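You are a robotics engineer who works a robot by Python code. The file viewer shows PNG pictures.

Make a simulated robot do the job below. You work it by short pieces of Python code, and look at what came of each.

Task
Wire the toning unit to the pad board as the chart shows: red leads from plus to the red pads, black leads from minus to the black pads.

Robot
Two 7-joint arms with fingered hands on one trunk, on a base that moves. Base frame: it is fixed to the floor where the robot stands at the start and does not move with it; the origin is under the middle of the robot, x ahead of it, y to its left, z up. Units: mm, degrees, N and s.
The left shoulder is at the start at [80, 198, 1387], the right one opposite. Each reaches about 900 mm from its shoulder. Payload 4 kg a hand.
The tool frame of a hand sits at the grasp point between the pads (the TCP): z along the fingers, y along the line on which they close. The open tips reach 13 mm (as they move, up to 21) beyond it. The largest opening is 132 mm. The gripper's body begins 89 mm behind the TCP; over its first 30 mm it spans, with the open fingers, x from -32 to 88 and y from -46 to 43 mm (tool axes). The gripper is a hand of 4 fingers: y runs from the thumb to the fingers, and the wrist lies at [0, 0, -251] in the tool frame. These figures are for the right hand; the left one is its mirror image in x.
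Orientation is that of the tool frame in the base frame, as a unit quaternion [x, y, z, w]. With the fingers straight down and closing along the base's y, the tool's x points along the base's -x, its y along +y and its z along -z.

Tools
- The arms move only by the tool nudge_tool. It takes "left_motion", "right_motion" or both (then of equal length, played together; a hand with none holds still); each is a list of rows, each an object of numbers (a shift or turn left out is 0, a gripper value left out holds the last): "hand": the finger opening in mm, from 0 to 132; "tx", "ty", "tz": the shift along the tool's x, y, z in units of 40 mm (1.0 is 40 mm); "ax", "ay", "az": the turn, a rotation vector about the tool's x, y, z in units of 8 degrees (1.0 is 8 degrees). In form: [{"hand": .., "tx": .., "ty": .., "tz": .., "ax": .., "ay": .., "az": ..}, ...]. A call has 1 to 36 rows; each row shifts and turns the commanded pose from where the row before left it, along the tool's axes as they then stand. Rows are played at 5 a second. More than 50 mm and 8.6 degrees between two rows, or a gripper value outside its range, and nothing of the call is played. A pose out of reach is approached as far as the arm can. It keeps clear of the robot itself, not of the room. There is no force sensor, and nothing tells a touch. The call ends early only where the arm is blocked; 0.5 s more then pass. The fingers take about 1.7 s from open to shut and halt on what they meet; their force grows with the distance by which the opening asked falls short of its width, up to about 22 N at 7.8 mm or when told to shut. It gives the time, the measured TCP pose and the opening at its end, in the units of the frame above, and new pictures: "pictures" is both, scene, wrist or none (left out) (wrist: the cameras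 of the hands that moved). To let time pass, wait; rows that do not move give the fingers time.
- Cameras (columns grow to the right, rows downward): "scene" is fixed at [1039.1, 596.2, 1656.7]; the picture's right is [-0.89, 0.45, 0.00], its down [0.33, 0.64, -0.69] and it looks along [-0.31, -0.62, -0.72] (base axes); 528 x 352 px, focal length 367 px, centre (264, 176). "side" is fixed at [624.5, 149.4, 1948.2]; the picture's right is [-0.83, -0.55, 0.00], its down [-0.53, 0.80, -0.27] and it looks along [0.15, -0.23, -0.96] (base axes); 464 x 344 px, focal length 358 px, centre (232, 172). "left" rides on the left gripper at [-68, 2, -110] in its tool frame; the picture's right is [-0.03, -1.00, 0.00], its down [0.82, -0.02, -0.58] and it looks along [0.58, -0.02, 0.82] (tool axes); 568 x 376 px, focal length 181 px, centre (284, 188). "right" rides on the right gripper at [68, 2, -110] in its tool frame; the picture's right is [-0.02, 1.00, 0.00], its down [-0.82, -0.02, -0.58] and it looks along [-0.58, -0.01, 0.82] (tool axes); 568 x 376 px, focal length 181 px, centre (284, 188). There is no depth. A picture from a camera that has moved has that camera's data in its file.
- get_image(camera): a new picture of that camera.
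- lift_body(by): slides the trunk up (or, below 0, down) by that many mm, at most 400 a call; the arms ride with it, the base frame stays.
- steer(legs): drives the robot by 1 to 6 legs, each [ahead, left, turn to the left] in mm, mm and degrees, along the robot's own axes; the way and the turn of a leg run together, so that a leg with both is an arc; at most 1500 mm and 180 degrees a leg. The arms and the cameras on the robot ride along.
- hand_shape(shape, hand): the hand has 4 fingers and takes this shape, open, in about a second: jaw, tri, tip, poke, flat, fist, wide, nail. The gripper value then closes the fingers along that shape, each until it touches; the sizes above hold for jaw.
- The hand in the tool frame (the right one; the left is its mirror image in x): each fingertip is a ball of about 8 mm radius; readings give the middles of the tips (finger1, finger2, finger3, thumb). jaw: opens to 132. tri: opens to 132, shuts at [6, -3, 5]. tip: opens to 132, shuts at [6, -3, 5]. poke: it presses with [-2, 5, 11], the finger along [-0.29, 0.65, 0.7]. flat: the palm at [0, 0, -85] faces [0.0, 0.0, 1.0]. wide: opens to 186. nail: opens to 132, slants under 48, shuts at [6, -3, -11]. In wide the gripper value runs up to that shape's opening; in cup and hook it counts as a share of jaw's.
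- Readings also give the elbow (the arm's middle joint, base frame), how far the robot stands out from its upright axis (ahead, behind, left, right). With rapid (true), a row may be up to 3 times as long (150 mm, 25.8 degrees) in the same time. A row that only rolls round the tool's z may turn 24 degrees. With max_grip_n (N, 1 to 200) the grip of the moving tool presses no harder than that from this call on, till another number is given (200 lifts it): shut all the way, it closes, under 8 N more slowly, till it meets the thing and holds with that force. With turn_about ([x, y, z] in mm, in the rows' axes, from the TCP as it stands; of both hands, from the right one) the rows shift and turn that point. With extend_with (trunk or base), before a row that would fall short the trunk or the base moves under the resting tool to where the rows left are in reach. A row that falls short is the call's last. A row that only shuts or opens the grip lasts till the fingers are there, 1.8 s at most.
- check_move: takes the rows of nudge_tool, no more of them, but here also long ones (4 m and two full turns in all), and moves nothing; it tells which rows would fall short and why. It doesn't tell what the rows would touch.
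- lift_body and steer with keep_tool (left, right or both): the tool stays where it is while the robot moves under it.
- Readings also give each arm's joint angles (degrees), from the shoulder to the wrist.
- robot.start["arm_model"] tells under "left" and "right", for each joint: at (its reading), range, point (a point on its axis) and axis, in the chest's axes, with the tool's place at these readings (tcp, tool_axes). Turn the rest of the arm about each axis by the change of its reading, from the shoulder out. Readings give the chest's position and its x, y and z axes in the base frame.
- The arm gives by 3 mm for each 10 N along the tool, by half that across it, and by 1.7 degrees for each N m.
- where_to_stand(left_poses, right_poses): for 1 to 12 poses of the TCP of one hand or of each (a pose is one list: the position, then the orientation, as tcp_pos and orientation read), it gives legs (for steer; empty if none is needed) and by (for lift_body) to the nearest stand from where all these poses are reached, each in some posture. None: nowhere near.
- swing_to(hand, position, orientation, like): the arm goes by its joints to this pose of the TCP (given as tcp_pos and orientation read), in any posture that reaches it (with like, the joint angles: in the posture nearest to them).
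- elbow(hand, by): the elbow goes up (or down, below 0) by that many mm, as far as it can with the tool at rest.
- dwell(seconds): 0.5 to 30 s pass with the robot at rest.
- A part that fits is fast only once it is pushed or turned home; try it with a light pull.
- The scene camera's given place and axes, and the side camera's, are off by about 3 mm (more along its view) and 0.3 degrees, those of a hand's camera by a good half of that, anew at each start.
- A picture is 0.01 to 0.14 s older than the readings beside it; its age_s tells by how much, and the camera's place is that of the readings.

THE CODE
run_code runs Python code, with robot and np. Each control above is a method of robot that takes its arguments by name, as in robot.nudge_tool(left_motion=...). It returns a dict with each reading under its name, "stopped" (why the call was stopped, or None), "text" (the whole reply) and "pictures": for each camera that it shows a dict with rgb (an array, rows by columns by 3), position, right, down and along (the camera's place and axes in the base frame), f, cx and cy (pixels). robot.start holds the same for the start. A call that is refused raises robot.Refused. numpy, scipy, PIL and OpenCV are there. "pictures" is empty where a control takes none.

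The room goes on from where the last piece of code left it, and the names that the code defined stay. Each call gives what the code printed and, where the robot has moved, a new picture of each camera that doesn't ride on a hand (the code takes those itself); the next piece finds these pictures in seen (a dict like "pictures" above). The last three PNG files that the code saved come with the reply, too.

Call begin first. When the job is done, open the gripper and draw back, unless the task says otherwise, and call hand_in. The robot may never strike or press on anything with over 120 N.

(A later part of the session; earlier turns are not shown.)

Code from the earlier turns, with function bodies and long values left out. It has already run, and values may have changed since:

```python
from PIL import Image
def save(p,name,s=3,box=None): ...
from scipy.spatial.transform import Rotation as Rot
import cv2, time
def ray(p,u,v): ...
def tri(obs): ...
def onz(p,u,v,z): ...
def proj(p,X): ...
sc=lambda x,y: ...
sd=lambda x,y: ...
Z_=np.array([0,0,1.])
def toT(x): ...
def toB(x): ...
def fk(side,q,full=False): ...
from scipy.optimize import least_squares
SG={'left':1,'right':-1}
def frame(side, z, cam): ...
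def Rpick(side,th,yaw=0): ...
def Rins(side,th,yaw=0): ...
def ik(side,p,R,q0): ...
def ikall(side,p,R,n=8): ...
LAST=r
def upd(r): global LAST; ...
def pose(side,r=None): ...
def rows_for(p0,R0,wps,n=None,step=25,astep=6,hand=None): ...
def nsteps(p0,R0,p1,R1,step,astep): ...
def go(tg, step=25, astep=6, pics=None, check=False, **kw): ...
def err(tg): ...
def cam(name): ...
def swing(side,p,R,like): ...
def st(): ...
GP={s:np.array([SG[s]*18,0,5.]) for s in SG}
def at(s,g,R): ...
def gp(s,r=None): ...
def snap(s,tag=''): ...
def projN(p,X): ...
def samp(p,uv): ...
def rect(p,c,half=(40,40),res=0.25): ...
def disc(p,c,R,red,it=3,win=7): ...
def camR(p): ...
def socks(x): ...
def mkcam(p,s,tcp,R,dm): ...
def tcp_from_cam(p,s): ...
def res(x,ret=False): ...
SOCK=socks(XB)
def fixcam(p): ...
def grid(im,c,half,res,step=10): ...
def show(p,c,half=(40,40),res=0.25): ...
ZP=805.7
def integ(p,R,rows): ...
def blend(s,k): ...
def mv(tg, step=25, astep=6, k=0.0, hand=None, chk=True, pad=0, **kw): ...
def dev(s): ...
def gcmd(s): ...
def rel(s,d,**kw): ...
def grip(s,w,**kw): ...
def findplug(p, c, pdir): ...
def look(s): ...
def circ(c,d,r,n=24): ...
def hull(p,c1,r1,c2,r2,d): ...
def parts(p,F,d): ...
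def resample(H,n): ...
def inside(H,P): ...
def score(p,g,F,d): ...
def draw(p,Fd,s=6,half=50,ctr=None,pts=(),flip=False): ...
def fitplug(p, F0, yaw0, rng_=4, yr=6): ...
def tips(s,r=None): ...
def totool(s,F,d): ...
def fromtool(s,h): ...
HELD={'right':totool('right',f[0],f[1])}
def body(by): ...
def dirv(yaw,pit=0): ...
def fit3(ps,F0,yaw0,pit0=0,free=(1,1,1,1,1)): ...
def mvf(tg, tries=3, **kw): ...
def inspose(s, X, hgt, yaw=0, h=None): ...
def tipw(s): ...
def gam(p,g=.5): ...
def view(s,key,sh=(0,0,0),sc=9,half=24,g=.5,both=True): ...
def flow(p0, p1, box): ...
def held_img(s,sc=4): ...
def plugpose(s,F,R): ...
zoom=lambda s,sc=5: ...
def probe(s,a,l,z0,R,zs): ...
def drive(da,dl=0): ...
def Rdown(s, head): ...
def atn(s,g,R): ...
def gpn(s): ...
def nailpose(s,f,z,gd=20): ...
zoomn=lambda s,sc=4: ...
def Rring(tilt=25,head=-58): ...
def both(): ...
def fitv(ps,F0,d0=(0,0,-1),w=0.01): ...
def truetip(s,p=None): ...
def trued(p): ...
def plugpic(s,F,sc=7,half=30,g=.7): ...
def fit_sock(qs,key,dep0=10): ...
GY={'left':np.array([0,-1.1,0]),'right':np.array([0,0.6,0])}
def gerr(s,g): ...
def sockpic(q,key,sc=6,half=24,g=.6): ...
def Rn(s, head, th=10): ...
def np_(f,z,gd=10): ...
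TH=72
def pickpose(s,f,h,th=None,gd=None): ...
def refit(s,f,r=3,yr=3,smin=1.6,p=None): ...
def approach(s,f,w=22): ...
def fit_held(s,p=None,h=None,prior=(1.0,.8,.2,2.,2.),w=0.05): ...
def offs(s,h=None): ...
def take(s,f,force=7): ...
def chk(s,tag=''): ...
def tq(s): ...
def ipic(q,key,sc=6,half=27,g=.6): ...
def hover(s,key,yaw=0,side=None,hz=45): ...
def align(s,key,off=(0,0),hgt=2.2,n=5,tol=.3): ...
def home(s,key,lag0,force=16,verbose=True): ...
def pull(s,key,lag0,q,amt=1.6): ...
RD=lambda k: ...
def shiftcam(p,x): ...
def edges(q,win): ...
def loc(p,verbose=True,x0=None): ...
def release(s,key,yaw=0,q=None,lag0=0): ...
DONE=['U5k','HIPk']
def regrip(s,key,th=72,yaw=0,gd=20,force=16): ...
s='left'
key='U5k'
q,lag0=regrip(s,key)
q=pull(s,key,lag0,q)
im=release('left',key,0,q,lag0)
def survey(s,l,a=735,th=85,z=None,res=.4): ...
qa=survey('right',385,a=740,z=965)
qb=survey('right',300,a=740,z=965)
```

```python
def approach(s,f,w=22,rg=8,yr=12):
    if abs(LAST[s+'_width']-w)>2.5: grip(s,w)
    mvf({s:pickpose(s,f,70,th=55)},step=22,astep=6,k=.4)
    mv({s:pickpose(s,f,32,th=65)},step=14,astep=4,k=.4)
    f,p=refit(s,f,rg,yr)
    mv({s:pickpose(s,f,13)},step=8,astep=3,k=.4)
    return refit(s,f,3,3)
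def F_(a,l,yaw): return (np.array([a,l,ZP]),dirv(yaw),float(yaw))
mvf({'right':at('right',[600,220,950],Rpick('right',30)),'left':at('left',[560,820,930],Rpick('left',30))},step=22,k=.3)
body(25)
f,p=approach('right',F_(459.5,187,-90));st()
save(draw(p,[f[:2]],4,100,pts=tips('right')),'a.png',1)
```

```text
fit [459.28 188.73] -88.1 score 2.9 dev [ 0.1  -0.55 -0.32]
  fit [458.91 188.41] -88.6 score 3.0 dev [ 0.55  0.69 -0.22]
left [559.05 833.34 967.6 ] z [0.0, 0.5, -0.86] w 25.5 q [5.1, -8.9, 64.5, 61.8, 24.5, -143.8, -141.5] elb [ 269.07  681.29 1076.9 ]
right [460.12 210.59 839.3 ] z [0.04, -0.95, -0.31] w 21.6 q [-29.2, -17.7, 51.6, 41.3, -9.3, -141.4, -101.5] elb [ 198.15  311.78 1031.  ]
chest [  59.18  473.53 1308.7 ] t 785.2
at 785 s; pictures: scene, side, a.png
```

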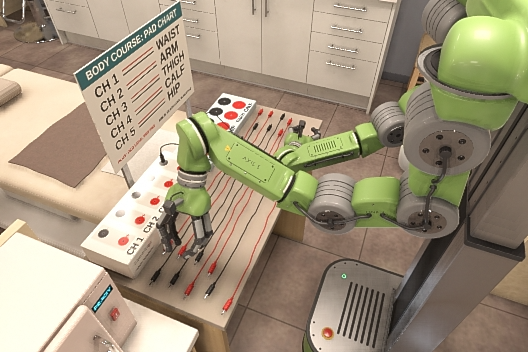

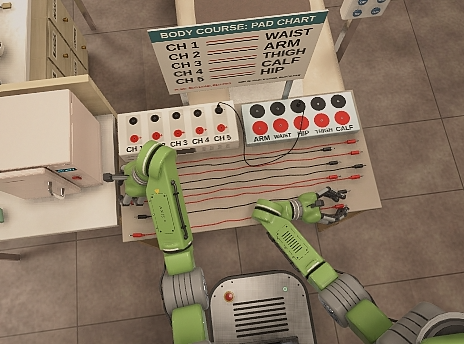

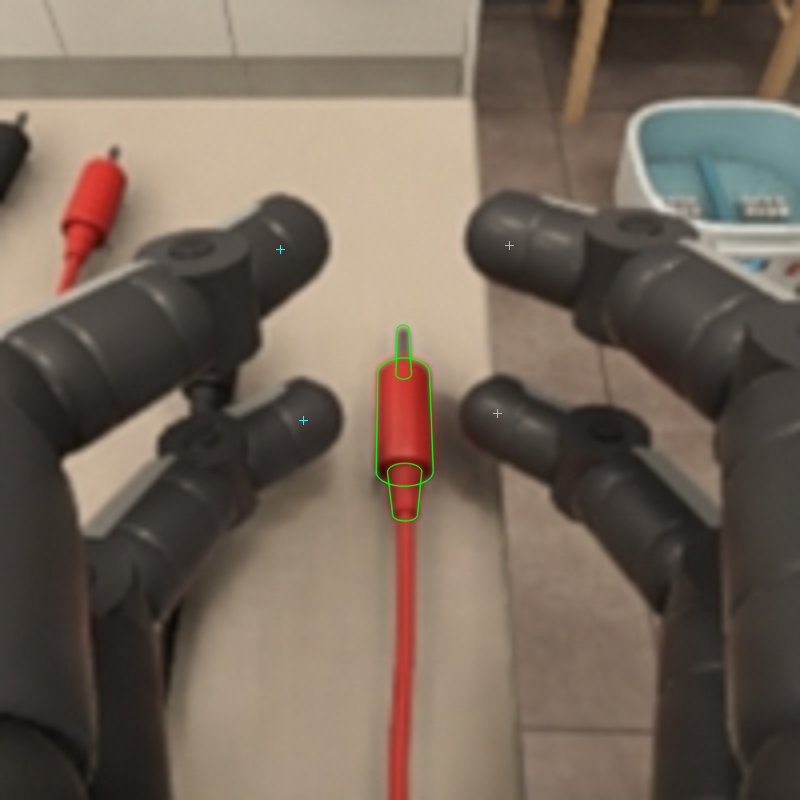

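```python
im=take('right',f)
def raise1(s):
    g=gcmd(s);mvf({s:at(s,[g[0]+6,g[1]-SG[s]*30,872],Rpick(s,35))},step=14,astep=5,k=.3)
raise1('right');p,h,sc_=chk('right')
f,p=approach('left',F_(452,866,97));st()
save(im,'b.png',1);save(draw(p,[f[:2]],4,100,pts=tips('left')),'a.png',1)
```

```text
fit [458.74 189.  ] -88.4 score 3.1 dev [0.43 0.86 0.04]
  fit [460.05 188.58] -88.4 score 3.2 dev [0.13 0.23 0.84]
  l shift 0.46
  grip 1.4 [[-18.0, 13.9, 5.1], [-17.7, -10.8, 5.4]]
  before off-axis 2.6 gd 22.0 pitch 18.0 yaw -0.0 
  after  off-axis 2.9 gd 22.1 pitch 16.5 yaw 0.1 2.5 [[-18.6, 13.8, 4.3], [-17.7, -10.8, 5.4]]
 off-axis 2.7 gd 22.0 pitch 17.3 yaw -0.3 score 2.6 w 0.8 [ 13.8 -10.8] t 791.8
  fit [445.64 877.7 ] 75.9 score 3.7 dev [-0.11 -0.28  0.7 ]
  fit [446.4  876.95] 75.5 score 4.5 dev [ 0.4  -0.29  0.26]
left [440.2  857.42 840.1 ] z [0.24, 0.92, -0.31] w 22.6 q [-10.3, -36.7, 42.9, 72.8, -42.0, -100.0, -140.0] elb [  91.42  677.37 1012.4 ]
right [464.5  232.09 886.6 ] z [0.0, -0.57, -0.82] w 0.8 q [-17.2, -35.4, 74.2, 63.3, 19.0, -141.0, -118.4] elb [ 172.    287.34 1064.5 ]
chest [  57.82  474.71 1310.5 ] t 797.1
at 797 s; pictures: scene, side, b.png, a.png
```

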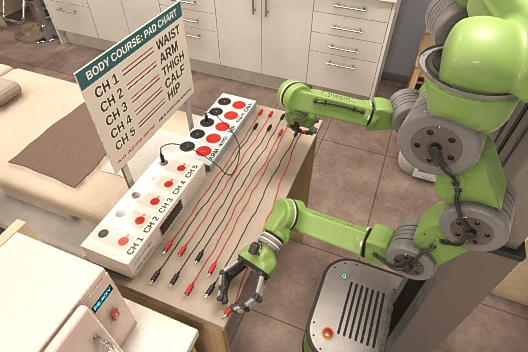

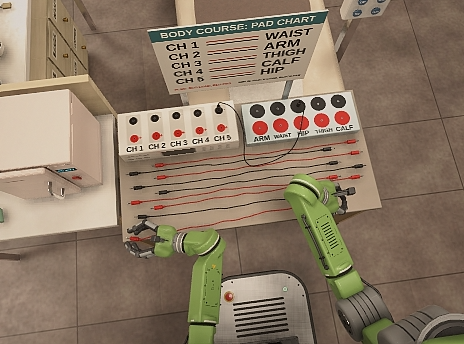

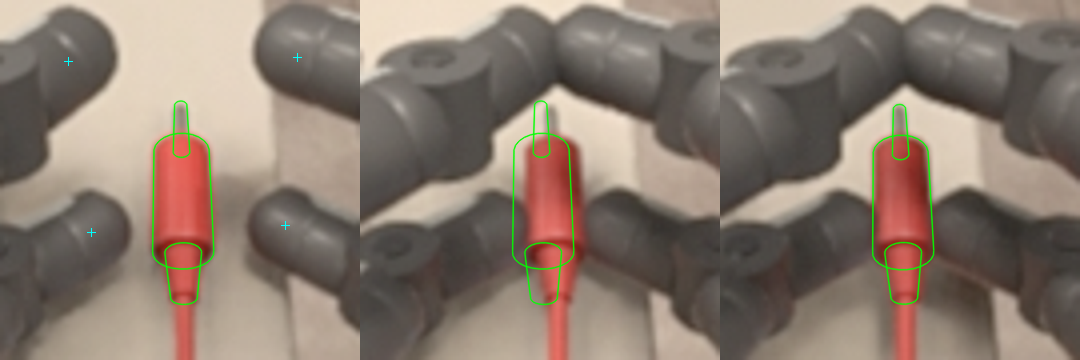

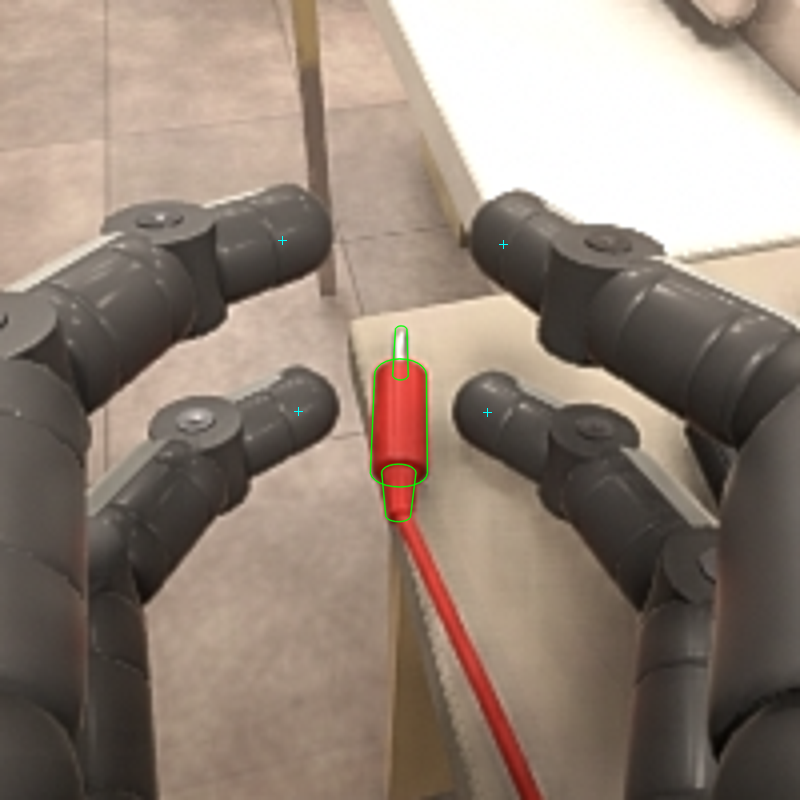

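```python
GYs=GY['left'].copy()
yy=Rpick('left',TH,f[2]-90)[:,1];GY['left']=GYs-np.array([0,1.3*np.sign(yy[0]),0])
try: im=take('left',f)
finally: GY['left']=GYs
save(im,'b.png',1)
```

```text
fit [446.47 875.98] 75.5 score 4.6 dev [0.24 1.02 1.94]
  fit [446.98 877.59] 75.2 score 4.2 dev [-0.08 -0.59 -0.06]
  l shift 1.68
  grip 0.8 [[18.1, 12.9, 4.2], [17.4, -11.0, 5.5]]
  before off-axis 2.6 gd 23.2 pitch 18.0 yaw -0.3 
  after  off-axis 2.4 gd 23.1 pitch 18.3 yaw 2.3 3.3 [[18.1, 12.9, 4.2], [17.4, -11.0, 5.5]]
at 802 s; pictures: scene, side, b.png
```

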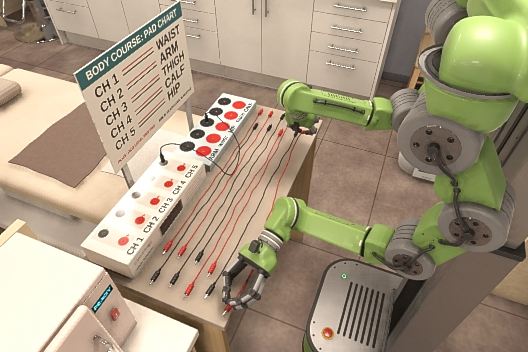

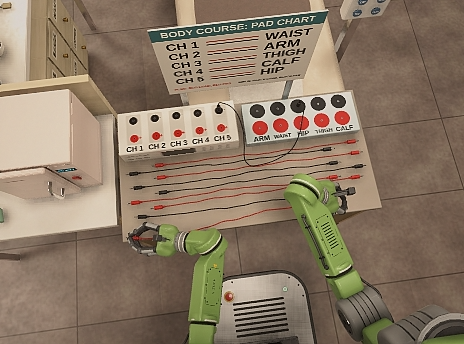

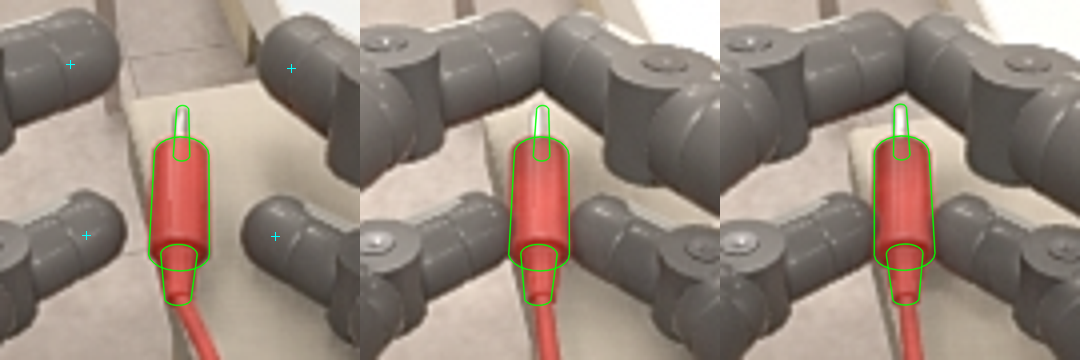

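```python
def chk2():
    ims=[]
    for s in SG:
        p,h,sc_=chk(s,s);ims.append(draw(gam(p,.7),[fromtool(s,h)],4,40))
    return np.hstack(ims)
mvf({'left':at('left',[490,800,900],Rpick('left',45)),'right':at('right',[500,255,900],Rpick('right',35))},step=14,astep=5,k=.3)
i1=chk2()
mvf({'left':at('left',[660,810,960],Rins('left',72)),'right':at('right',[660,330,930],Rins('right',72))},step=14,astep=5,k=.3)
i2=chk2();save(np.hstack([i1,i2]),'a.png',1);st()
```

```text
left off-axis 2.2 gd 23.2 pitch 18.4 yaw 2.3 score 3.1 w 0.7 [ 12.9 -11. ] t 804.1
right off-axis 2.7 gd 22.1 pitch 16.6 yaw 0.2 score 2.1 w 0.8 [ 13.8 -10.8] t 804.1
left off-axis 2.3 gd 23.2 pitch 17.4 yaw 1.3 score 4.9 w 0.7 [ 12.9 -11. ] t 809.1
right off-axis 2.6 gd 22.1 pitch 16.4 yaw -0.5 score 3.4 w 0.7 [ 13.8 -10.3] t 809.1
left [641.05 811.22 959.5 ] z [0.31, -0.0, -0.95] w 0.7 q [18.6, -5.9, 73.2, 46.2, 45.9, -118.6, -66.6] elb [ 280.24  716.1  1113.  ]
right [641.25 329.93 929.3 ] z [0.31, -0.0, -0.95] w 0.7 q [-7.5, -13.6, 78.6, 43.4, 33.3, -110.0, -47.5] elb [ 263.55  292.82 1106.9 ]
chest [  59.16  474.73 1310.2 ] t 809.1
at 809 s; pictures: scene, side, a.png
```

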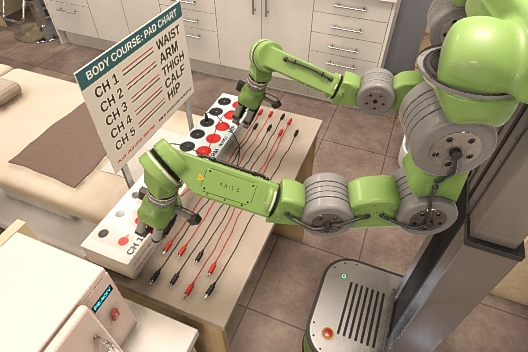

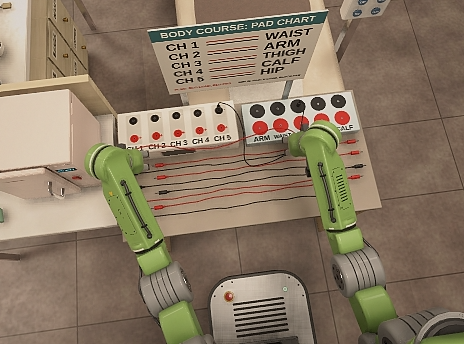

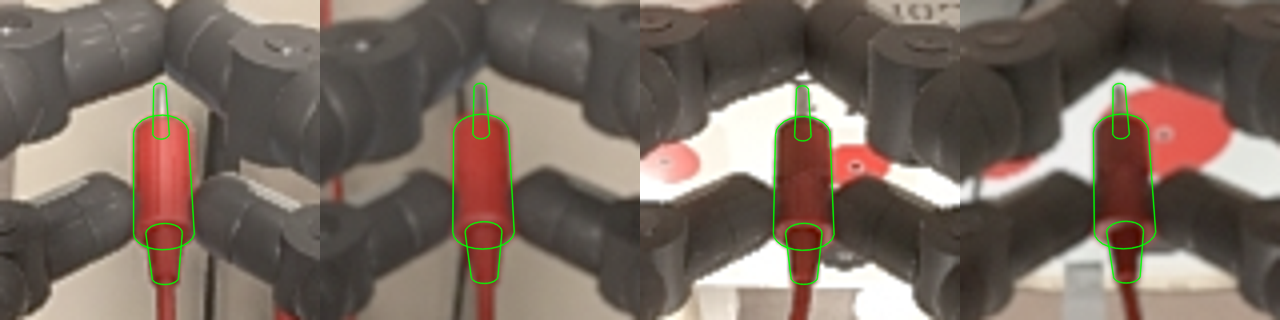

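```python
def start(s,key,tries=((0,0),(1.1,0),(-1.1,0),(2.1,0),(-2.1,0))):
    for off in tries:
        q=align(s,key,off);lag0=q['lag'][2];z0=(q['tip']-SOCK[key])[2];log=[]
        rel(s,[0,0,-(z0+1.0)]);q=tq(s);log.append((round(float((q['tip']-SOCK[key])[2]),1),round(float(q['lag'][2]-lag0),1)))
        ok=False
        for i in range(3):
            e=q['tip']-SOCK[key]
            if q['lag'][2]-lag0>2.3: break
            rel(s,[-(e[0]-off[0])*.5,-(e[1]-off[1])*.5,-1.6]);q=tq(s);e=q['tip']-SOCK[key];log.append((round(float(e[2]),1),round(float(q['lag'][2]-lag0),1)))
            if e[2]<-3.3: ok=True;break
        print('  start',off,log)
        if ok:
            h,x,sc_=fit_held(s,q);print('  in hand now',offs(s,h),'change',x.round(1))
            return q,lag0
        rel(s,[0,0,3-(q['tip']-SOCK[key])[2]+q['lag'][2]-lag0],step=4)
        q=tq(s);h,x,sc_=fit_held(s,q);print('  after miss',offs(s,h),x.round(1),round(sc_,1))
        if np.linalg.norm(h[0]-HELD[s][0])>.8:
            save(ipic(q,key),'a.png',1.5);raise RuntimeError('plug shifted')
    raise RuntimeError('did not enter')
def insert(s,key,yaw=0,rel_=True):
    i0=hover(s,key,yaw)
    q,lag0=start(s,key);i1=ipic(q,key,5,32)
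    q=home(s,key,lag0);i2=ipic(q,key,5,32)
    d0=(q['tip']-SOCK[key])[2]
    q=pull(s,key,lag0,q);d1=(q['tip']-SOCK[key])[2]
    ok=d1<-8.8 and q['lag'][2]-lag0<-1.0
    print(key,'LATCHED' if ok else 'DOUBTFUL');ims=[i0,i1,i2]
    if not ok:
        save(np.hstack(ims+[ipic(q,key,5,32)]),'a.png',1);globals().update(Q=q,LAG0=lag0);raise RuntimeError('doubtful seat')
    i3=release(s,key,yaw,q,lag0);DONE.append(key)
    return np.hstack(ims+[np.array(Image.fromarray(i3).resize((320,320)))])
im=insert('right','WAISTr');save(im,'a.png',1)
```

```text
hover off-axis 2.7 gd 22.3 pitch 14.4 yaw -0.3 score 4.4 w 0.7 [ 13.8 -10.3] t 812.2
  aligned [-0.11 -0.23  2.04] lag [ 0.65  0.39 -0.72] 2
  start (0, 0) [(-0.9, 0.1), (-1.4, 1.2), (-1.7, 2.4)]
  after miss off-axis 3.3 gd 22.2 pitch 15.2 yaw -0.6 [-0.6  0.   0.   0.3  0.9] 2.1
  aligned [ 0.9  -0.23  1.47] lag [ 0.47 -0.79 -1.39] 2
  start (1.1, 0) [(-0.5, 0.5), (-1.6, 1.0), (-3.2, 0.9), (-4.4, 1.4)]
  in hand now off-axis 3.2 gd 22.4 pitch 12.6 yaw -0.6 change [-0.5  0.   0.   0.3 -1.8]
  push (depth,lag) [(-5.6, 2.1), (-8.0, 1.7), (-9.3, 2.4), (-9.8, 3.1), (-10.0, 4.1), (-10.6, 4.6)] xy [0.28 0.35]
  pull (depth,lag) [(-10.11, 1.4), (-9.78, 0.6), (-8.12, 1.0), (-6.58, 1.3)]
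WAISTr DOUBTFUL
Traceback (most recent call last):
  File "code98", line 33, in <module>
    im=insert('right','WAISTr');save(im,'a.png',1)
  File "code98", line 30, in insert
    save(np.hstack(ims+[ipic(q,key,5,32)]),'a.png',1);globals().update(Q=q,LAG0=lag0);raise RuntimeError('doubtful seat')
                                                                                      ^^^^^^^^^^^^^^^^^^^^^^^^^^^^^^^^^^^
RuntimeError: doubtful seat
at 828 s; pictures: scene, side, a.png
```

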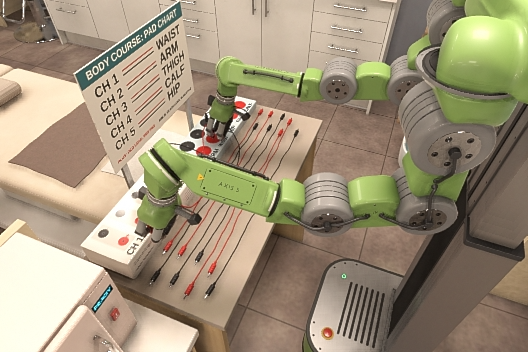

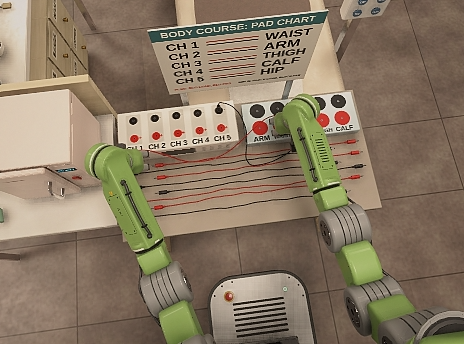

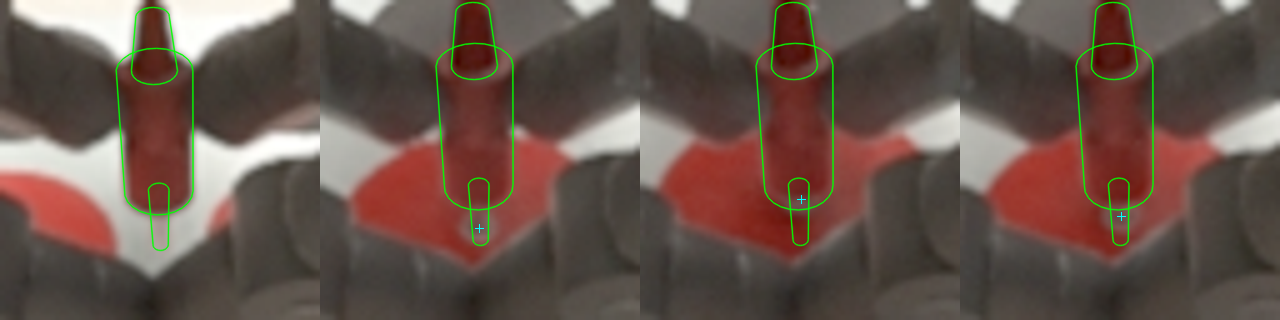

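```python
q=tq('right');print(q['tip']-SOCK['WAISTr'],q['lag'],LAG0,offs('right'))
h,x,sc_=fit_held('right',q);print(offs('right',h),x,sc_)
save(ipic(q,'WAISTr',8,32),'a.png',1.5)
p=cam('scene');save(p['rgb'],'b.png',2)
```

```text
[ 0.53  0.24 -6.58] [ 1.48 -0.23 -0.07] -1.389810227900082 off-axis 2.7 gd 22.3 pitch 14.4 yaw -0.3
off-axis 3.3 gd 22.4 pitch 12.0 yaw -1.1 [-0.64  0.13  0.    0.8  -2.39] 1.1308345020936907
at 828 s; pictures: a.png, b.png
```

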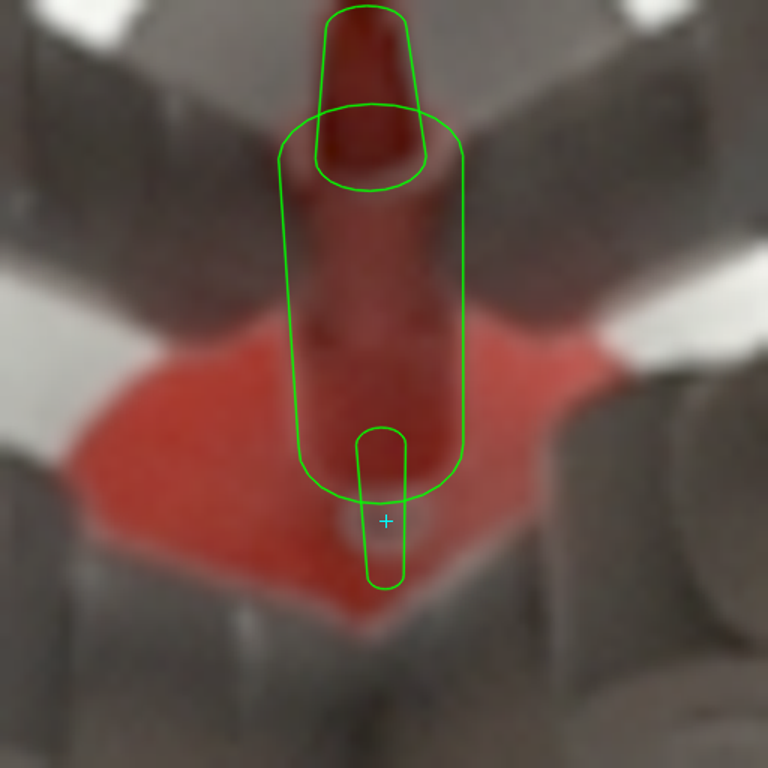

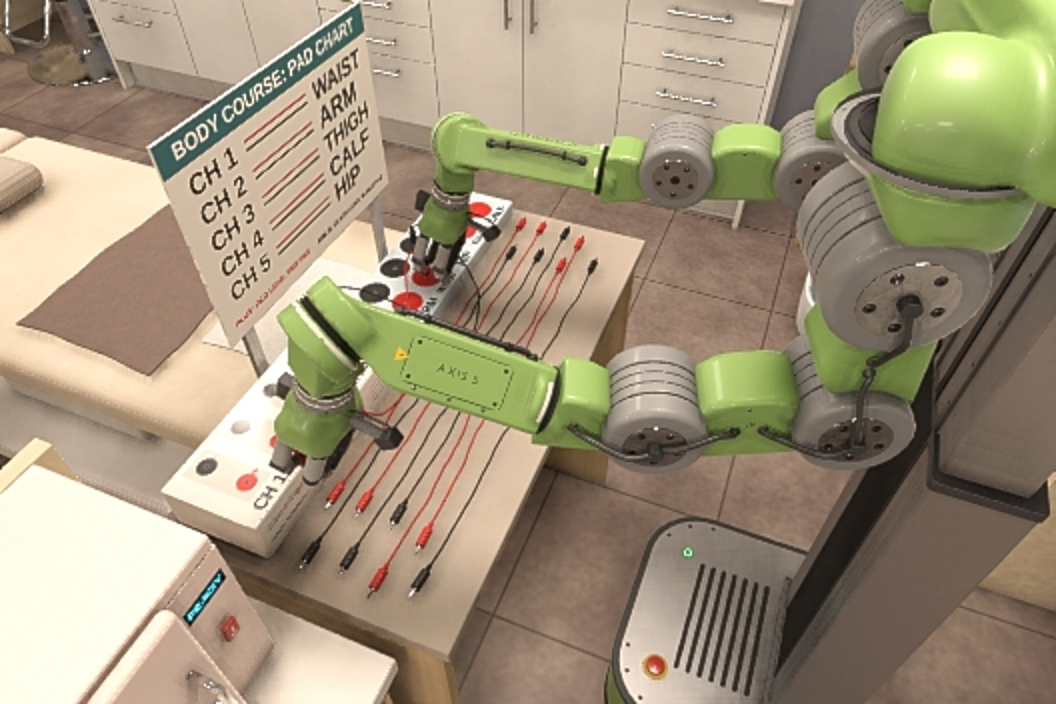

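```python
s='right';key='WAISTr';ims=[]
for i in range(11):
    e=q['tip']-SOCK[key];rel(s,[-(e[0]-.6)*.3,-e[1]*.3,-1.1]);q=tq(s);e=q['tip']-SOCK[key]
    print(e,q['lag'],dev(s),np.array(LAST[s+'_fingertips'])[1:3].round(1).tolist())
    if i%3==0: ims.append(ipic(q,key,6,32))
    if q['lag'][2]>5.0 or e[2]<-12.5: break
ims.append(ipic(q,key,6,32));save(np.hstack(ims),'a.png',1)
```

```text
[ 0.34  0.27 -6.59] [ 1.27 -0.13  1.02] [-0.02 -0.09  1.11  0.28  0.2  -0.12] [[-18.6, 13.8, 4.3], [-17.7, -10.3, 4.8]]
[-0.57  0.03 -8.19] [ 0.23 -0.29  0.49] [ 0.12 -0.06  0.51  0.27 -0.05 -0.12] [[-18.6, 13.8, 4.3], [-17.7, -10.3, 4.8]]
[-0.61  0.1  -9.04] [-0.19 -0.21  0.72] [ 0.94  0.38  1.61  0.27 -0.05 -0.12] [[-18.6, 13.8, 4.3], [-17.7, -10.3, 4.8]]
[ 0.05  0.34 -9.63] [0.12 0.08 1.23] [ 0.09 -0.75  1.11  0.27 -0.05 -0.12] [[-18.6, 13.8, 4.3], [-17.7, -10.3, 4.8]]
[  0.36  -0.23 -10.37] [ 0.17 -0.39  1.54] [ 0.33 -0.34  1.91  0.31 -0.15 -0.12] [[-18.6, 13.8, 4.3], [-17.7, -10.3, 4.8]]
[  0.44   0.44 -10.64] [0.14 0.17 2.35] [ 0.19 -1.41  1.61  0.24 -0.31 -0.02] [[-18.6, 13.8, 4.3], [-17.7, -10.3, 4.8]]
[  0.73   0.6  -11.2 ] [0.37 0.47 2.89] [-0.05  0.48  3.31  0.19 -0.46 -0.03] [[-18.6, 13.8, 4.3], [-17.7, -10.3, 4.8]]
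[  1.39   0.25 -11.76] [0.97 0.3  3.36] [ 0.61 -0.15  2.91  0.34 -0.52 -0.01] [[-18.6, 13.8, 4.3], [-17.7, -10.3, 4.8]]
[  1.61   0.47 -11.91] [1.41 0.57 4.3 ] [ 1.12  0.09  3.81  0.34 -0.52 -0.01] [[-18.6, 13.8, 4.3], [-17.7, -10.3, 4.8]]
[  1.24  -0.04 -12.47] [1.24 0.14 4.78] [ 2.15 -0.    5.91  0.3  -0.68 -0.17] [[-18.6, 13.8, 4.3], [-17.8, -9.9, 3.4]]
[  0.72   0.09 -15.41] [1.02 0.3  3.  ] [ 2.03  0.39  2.81  0.3  -0.66 -0.12] [[-18.6, 13.8, 4.3], [-17.8, -9.9, 3.4]]
at 835 s; pictures: scene, side, a.png
```

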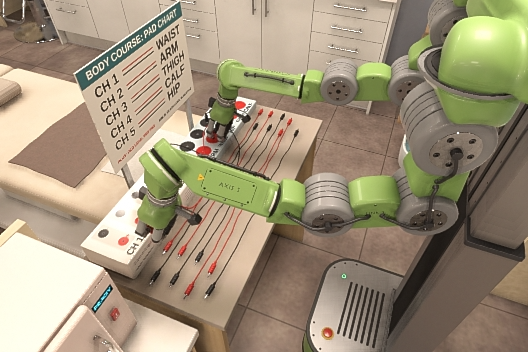

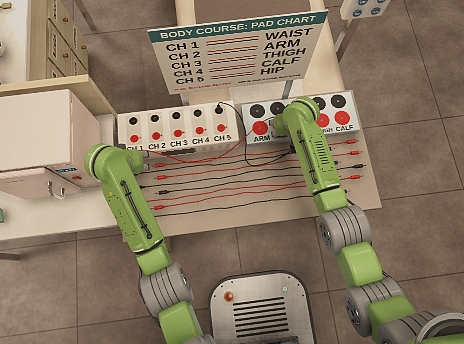

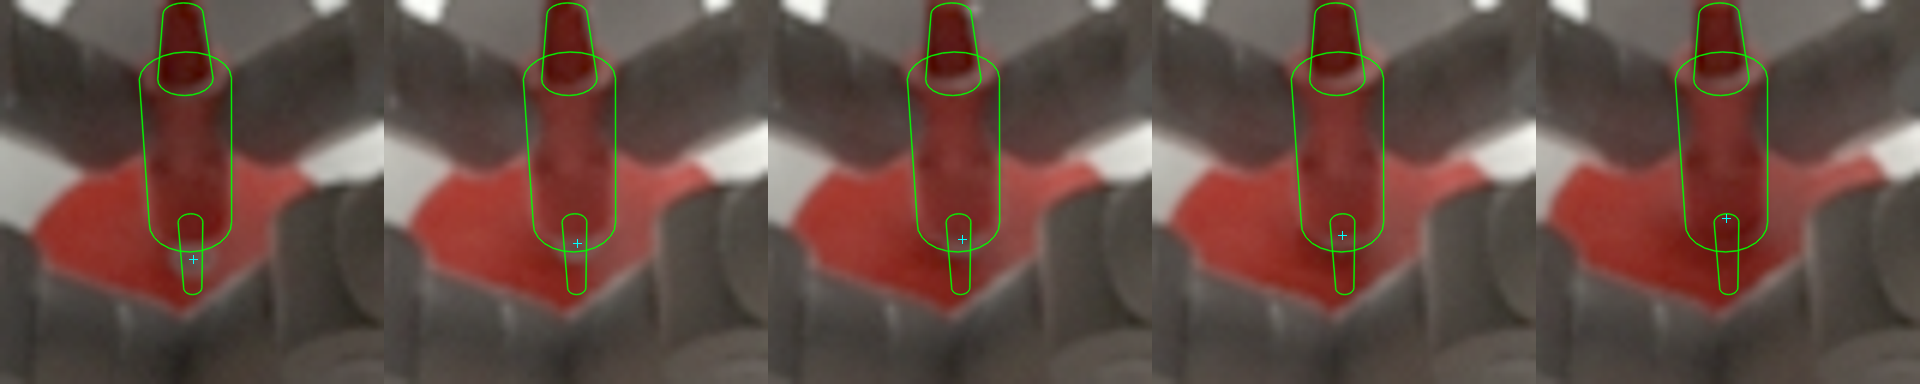

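```python
h,x,sc_=fit_held(s,q);print(offs(s,h),x,sc_)
ims=[ipic(q,key,6,32)]
for i in range(7):
    rel(s,[-.3*(q['lag'][0]-.1),0,1.2 if q['lag'][2]>0.5 else .7]);q=tq(s);e=q['tip']-SOCK[key]
    print(e,q['lag'],dev(s),np.array(LAST[s+'_fingertips'])[1:3].round(1).tolist())
    if q['lag'][2]<-1.7: break
ims.append(ipic(q,key,6,32));save(np.hstack(ims),'a.png',1.5)
h,x,sc_=fit_held(s,q);print(offs(s,h),x,sc_)
```

```text
off-axis 2.5 gd 22.3 pitch 13.4 yaw -0.7 [ 0.15  0.11  0.03  0.43 -0.93] 0.9851258996659485
[ -0.21  -0.15 -15.72] [0.34 0.03 1.48] [ 0.45 -0.38  2.11  0.3  -0.41 -0.12] [[-18.6, 13.8, 4.3], [-17.8, -9.4, 5.0]]
[  0.07  -0.13 -15.29] [0.82 0.05 0.78] [ 0.67 -0.51  1.01  0.24 -0.31 -0.02] [[-18.6, 13.8, 4.3], [-17.8, -9.4, 5.0]]
[ -1.    -0.11 -15.25] [ 0.04  0.07 -0.33] [ 0.18 -0.56 -0.09  0.35 -0.26 -0.01] [[-18.6, 13.8, 4.3], [-17.8, -9.4, 5.0]]
[ -1.05  -0.36 -15.09] [ 0.04 -0.18 -0.84] [ 0.13  0.93 -0.29  0.39 -0.11  0.15] [[-18.6, 13.8, 4.3], [-17.5, -9.3, 5.4]]
[ -1.54  -0.39 -14.92] [-0.4  -0.16 -1.32] [-0.31  0.9  -0.69  0.23 -0.05  0.13] [[-18.6, 13.8, 4.3], [-17.6, -9.7, 4.9]]
[ -1.54  -0.36 -14.91] [-0.59 -0.13 -2.04] [-0.38  0.83 -1.39  0.3   0.11  0.03] [[-18.6, 13.8, 4.3], [-17.6, -9.7, 4.9]]
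off-axis 2.3 gd 22.3 pitch 14.9 yaw 1.4 [ 0.37  0.43 -0.03 -1.69  0.56] 0.9808334383758812
at 837 s; pictures: scene, side, a.png
```

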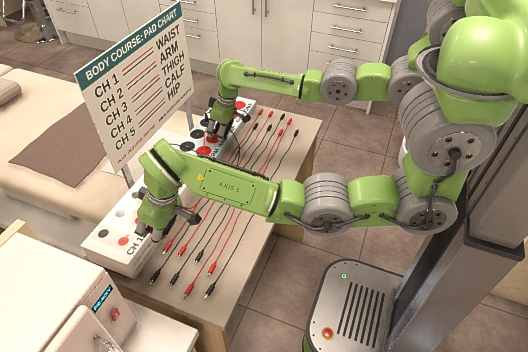

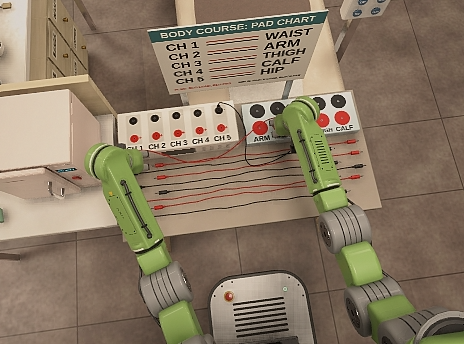

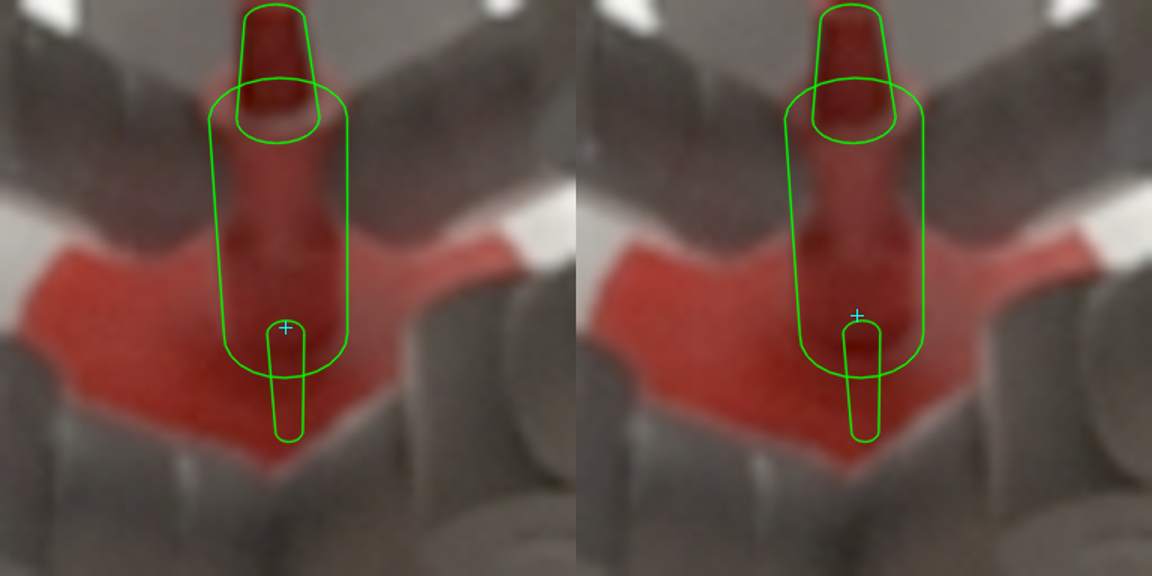

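```python
rel(s,[.5,0,q['lag'][2]+.1])
grip(s,25)
rel(s,-dirv(0)*14+Z_*22,step=6)
q1=tq(s);x,Fd=fit_sock([q1],key);print(x,q1['lag'])
ims=[draw(gam(q1,.6),[Fd],8,30,ctr=projN(q1,SOCK[key]+Z_*14),flip=True)]
rel(s,-dirv(0)*30+Z_*5,step=12)
q2=tq(s);x,Fd=fit_sock([q2],key);print(x,q2['lag'])
ims.append(draw(gam(q2,.6),[Fd],8,30,ctr=projN(q2,SOCK[key]+Z_*14),flip=True))
print(fit_sock([q1,q2],key)[0])
save(np.hstack(ims),'a.png',1.5);save(gam(q2,.7)['rgb'][::-1,::-1],'b.png',2)
DONE.append(key);print(gcmd(s))
```

```text
[12.94  0.38 -1.41] [-0.42 -0.27  0.53]
[12.77  0.99 -1.57] [-0.83 -0.81 -0.06]
[12.82  0.42 -1.43]
[703.19 346.76 882.08]
at 842 s; pictures: scene, side, a.png, b.png
```

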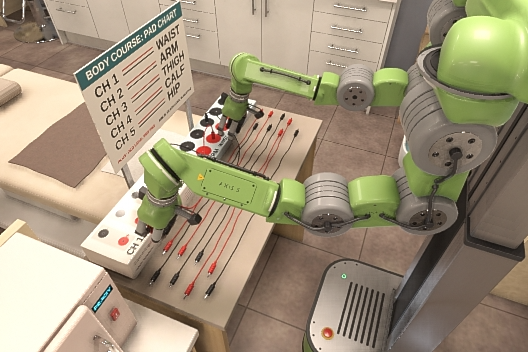

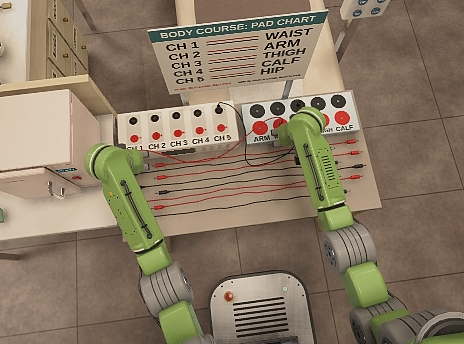

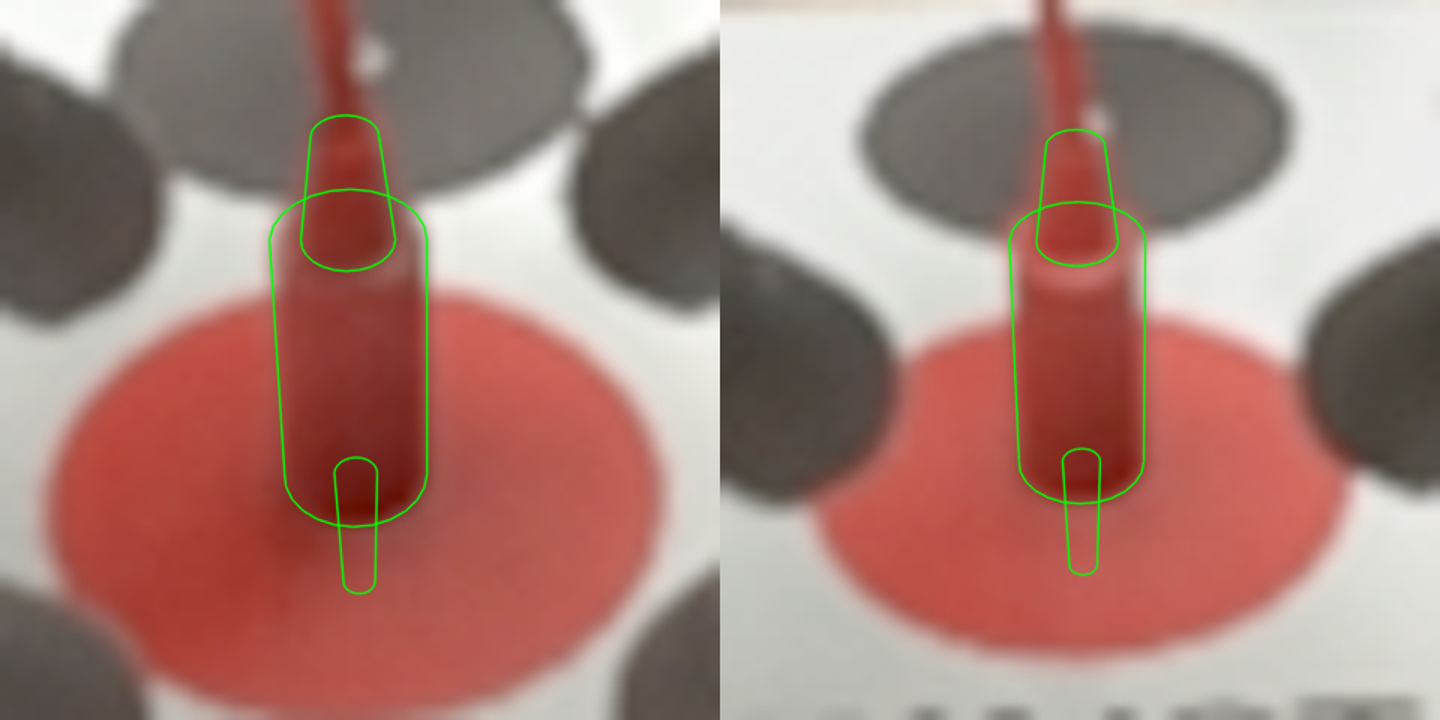

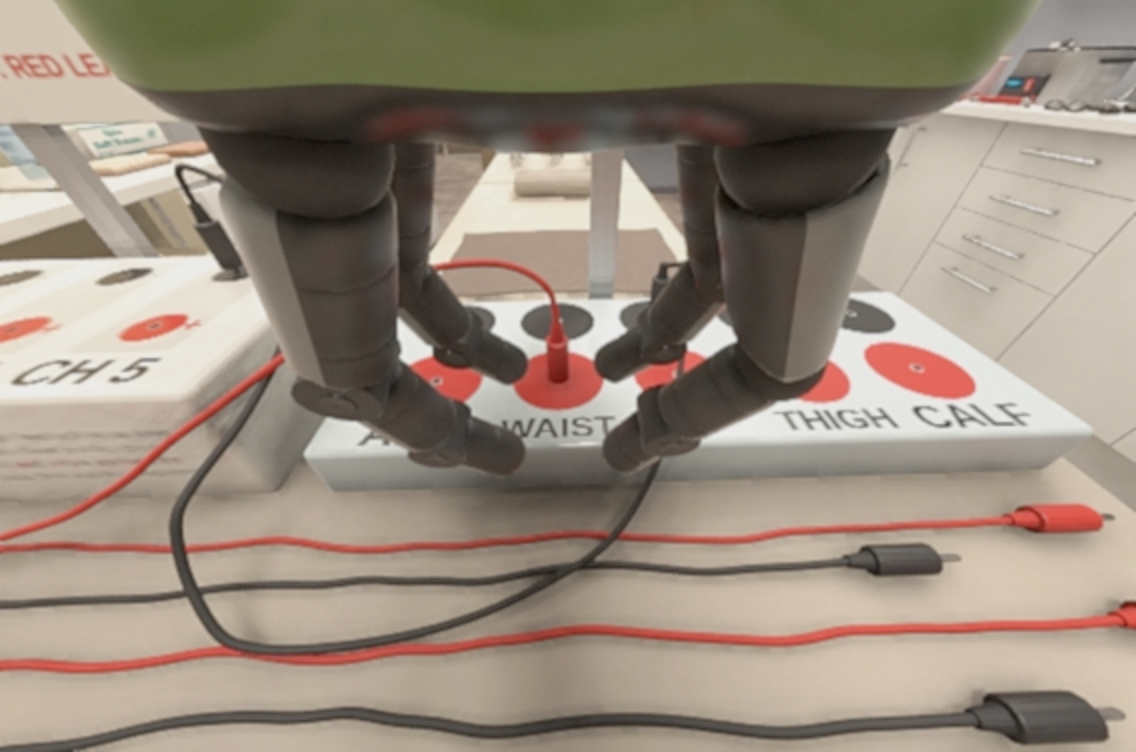

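```python
rel('right',[-10,0,45],step=14)
s='left';key='U1r'
i0=hover(s,key)
q,lag0=start(s,key);i1=ipic(q,key,5,32)
save(np.hstack([i0,i1]),'a.png',2);print(lag0,q['tip']-SOCK[key],q['lag'])
```

```text
hover off-axis 2.7 gd 23.2 pitch 18.3 yaw 0.6 score 5.1 w 0.7 [ 12.9 -11. ] t 845.8
  aligned [-0.13 -0.13  2.66] lag [-0.02  0.75  0.  ] 2
  start (0, 0) [(-0.8, 0.3), (-1.8, 0.8), (-2.9, 1.3), (-4.3, 1.5)]
  in hand now off-axis 3.6 gd 23.2 pitch 17.1 yaw -1.3 change [ 1.   0.  -0.   1.8  1.2]
0.003884708614901335 [-0.2  -0.55 -4.32] [0.1  0.57 1.47]
at 851 s; pictures: scene, side, a.png
```

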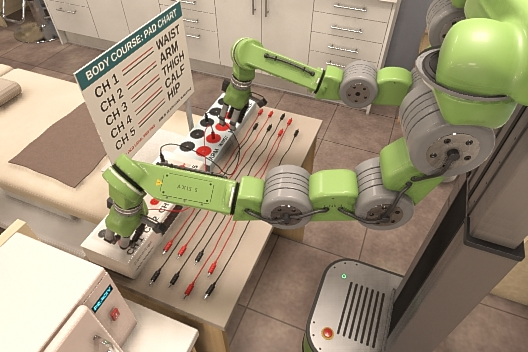

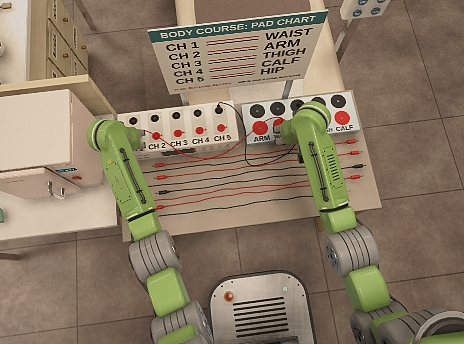

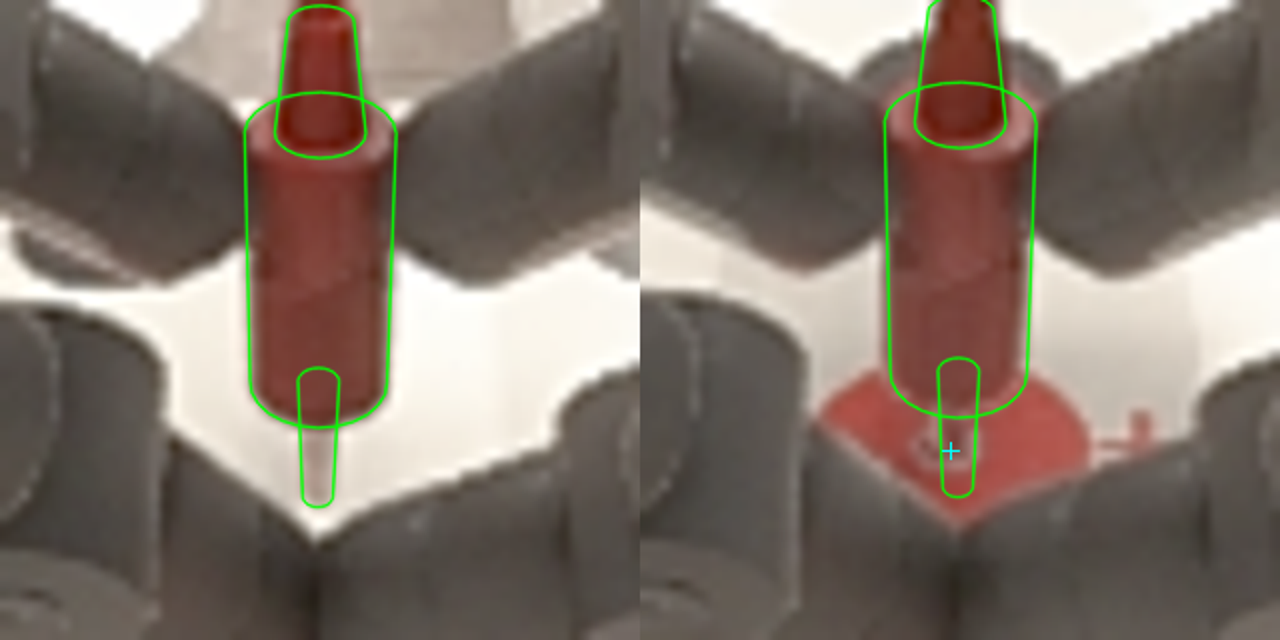

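```python
grip(s,0,max_grip_n=16);q=tq(s);ims=[]
for i in range(18):
    e=q['tip']-SOCK[key];rel(s,[-(e[0]-.3)*.3,-e[1]*.3,-1.1]);q=tq(s);e=q['tip']-SOCK[key]
    print(e,q['lag'],dev(s)[:3],np.array(LAST[s+'_fingertips'])[1:3].round(1).tolist())
    if i%3==0: ims.append(ipic(q,key,5,32))
    if q['lag'][2]>5.3 or e[2]<-16: break
ims.append(ipic(q,key,5,32));save(np.hstack(ims),'a.png',1)
```

```text
[ 0.27 -0.44 -4.76] [0.41 0.41 2.13] [-0.78  0.19  0.89] [[18.0, 12.2, 5.1], [18.0, -9.7, 4.4]]
[ 0.5   0.1  -5.68] [0.57 0.86 2.27] [-0.65  1.13  0.69] [[18.0, 12.4, 4.2], [18.0, -9.7, 4.4]]
[ 0.96  0.03 -6.07] [1.07 0.84 2.97] [-0.24  1.12  1.49] [[18.0, 12.4, 4.2], [18.0, -9.7, 4.4]]
[ 0.91 -0.2  -8.9 ] [1.38 0.79 1.33] [-0.01  0.7   1.59] [[18.0, 12.4, 4.2], [18.0, -9.7, 4.4]]
[-0.12  0.15 -9.41] [0.54 1.11 1.92] [-0.85  0.08  0.69] [[18.0, 12.4, 4.2], [18.0, -9.7, 4.4]]
[ -0.6   -0.15 -10.1 ] [-0.13  0.83  2.3 ] [-0.8   1.69  1.69] [[18.0, 12.4, 4.2], [18.0, -9.7, 4.4]]
[ -0.2   -0.23 -10.39] [-0.04  0.68  3.09] [-0.99  1.44  2.49] [[18.0, 12.4, 4.2], [18.0, -9.7, 4.4]]
[  0.48  -0.12 -10.82] [0.47 0.74 3.75] [ 0.06 -0.6   3.69] [[18.0, 12.4, 4.2], [18.0, -9.7, 4.4]]
[  0.21  -0.29 -11.4 ] [0.2  0.51 4.24] [-0.16 -0.79  4.29] [[18.0, 12.4, 4.2], [18.0, -9.7, 4.4]]
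[  0.85  -0.12 -11.73] [0.79 0.6  4.99] [-0.24 -1.1   4.29] [[18.0, 12.4, 4.2], [18.0, -9.7, 4.4]]
[  0.81  -0.17 -11.78] [0.9  0.51 6.03] [-0.21 -1.29  5.29] [[18.0, 12.4, 4.2], [18.0, -9.7, 4.4]]
at 857 s; pictures: scene, side, a.png
```

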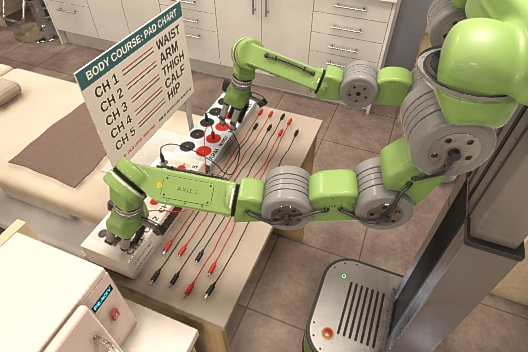

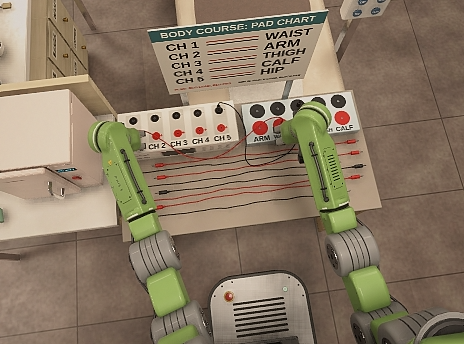

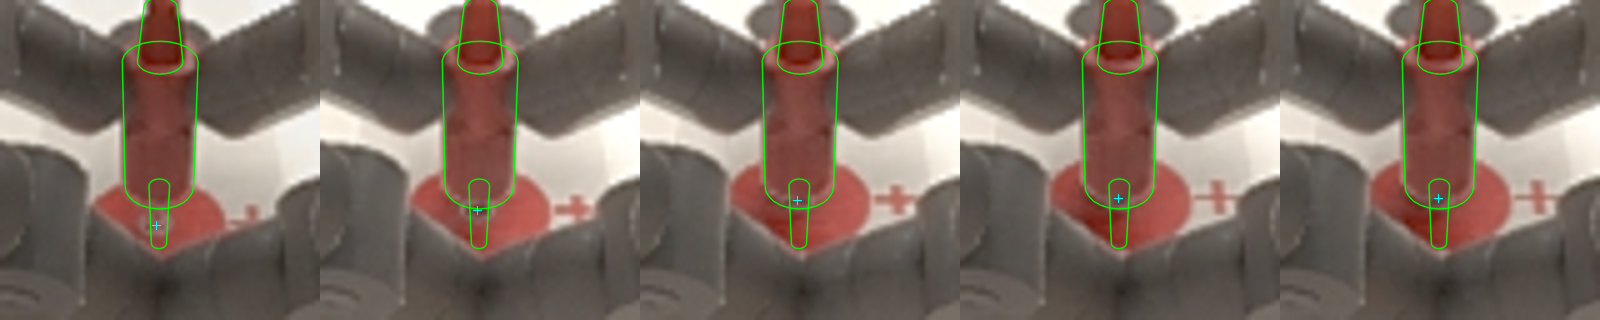

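```python
ims=[]
for i in range(4):
    e=q['tip']-SOCK[key];rel(s,[-(e[0]-.3)*.3,-e[1]*.3,-.9]);q=tq(s);e=q['tip']-SOCK[key]
    print(e,q['lag'],dev(s)[:3],np.array(LAST[s+'_fingertips'])[1:3].round(1).tolist())
    ims.append(ipic(q,key,6,32))
    if q['lag'][2]>7.8 or e[2]<-14.2: break
save(np.hstack(ims),'a.png',1)
```

```text
[  0.57  -0.34 -12.32] [0.77 0.26 6.36] [ 0.58 -0.3   5.29] [[18.0, 12.4, 4.2], [18.0, -9.7, 4.4]]
[  0.47  -0.35 -12.35] [0.73 0.13 7.22] [ 0.6  -0.48  5.99] [[18.0, 12.4, 4.2], [18.0, -9.7, 4.4]]
[  0.67  -0.37 -13.02] [0.91 0.02 7.41] [ 0.11 -1.97  6.99] [[18.0, 12.4, 4.2], [18.0, -9.7, 4.4]]
[  0.47   0.04 -13.13] [0.8  0.28 8.19] [ 0.04 -1.52  7.69] [[18.0, 12.4, 4.2], [18.0, -9.7, 4.4]]
at 858 s; pictures: scene, side, a.png
```

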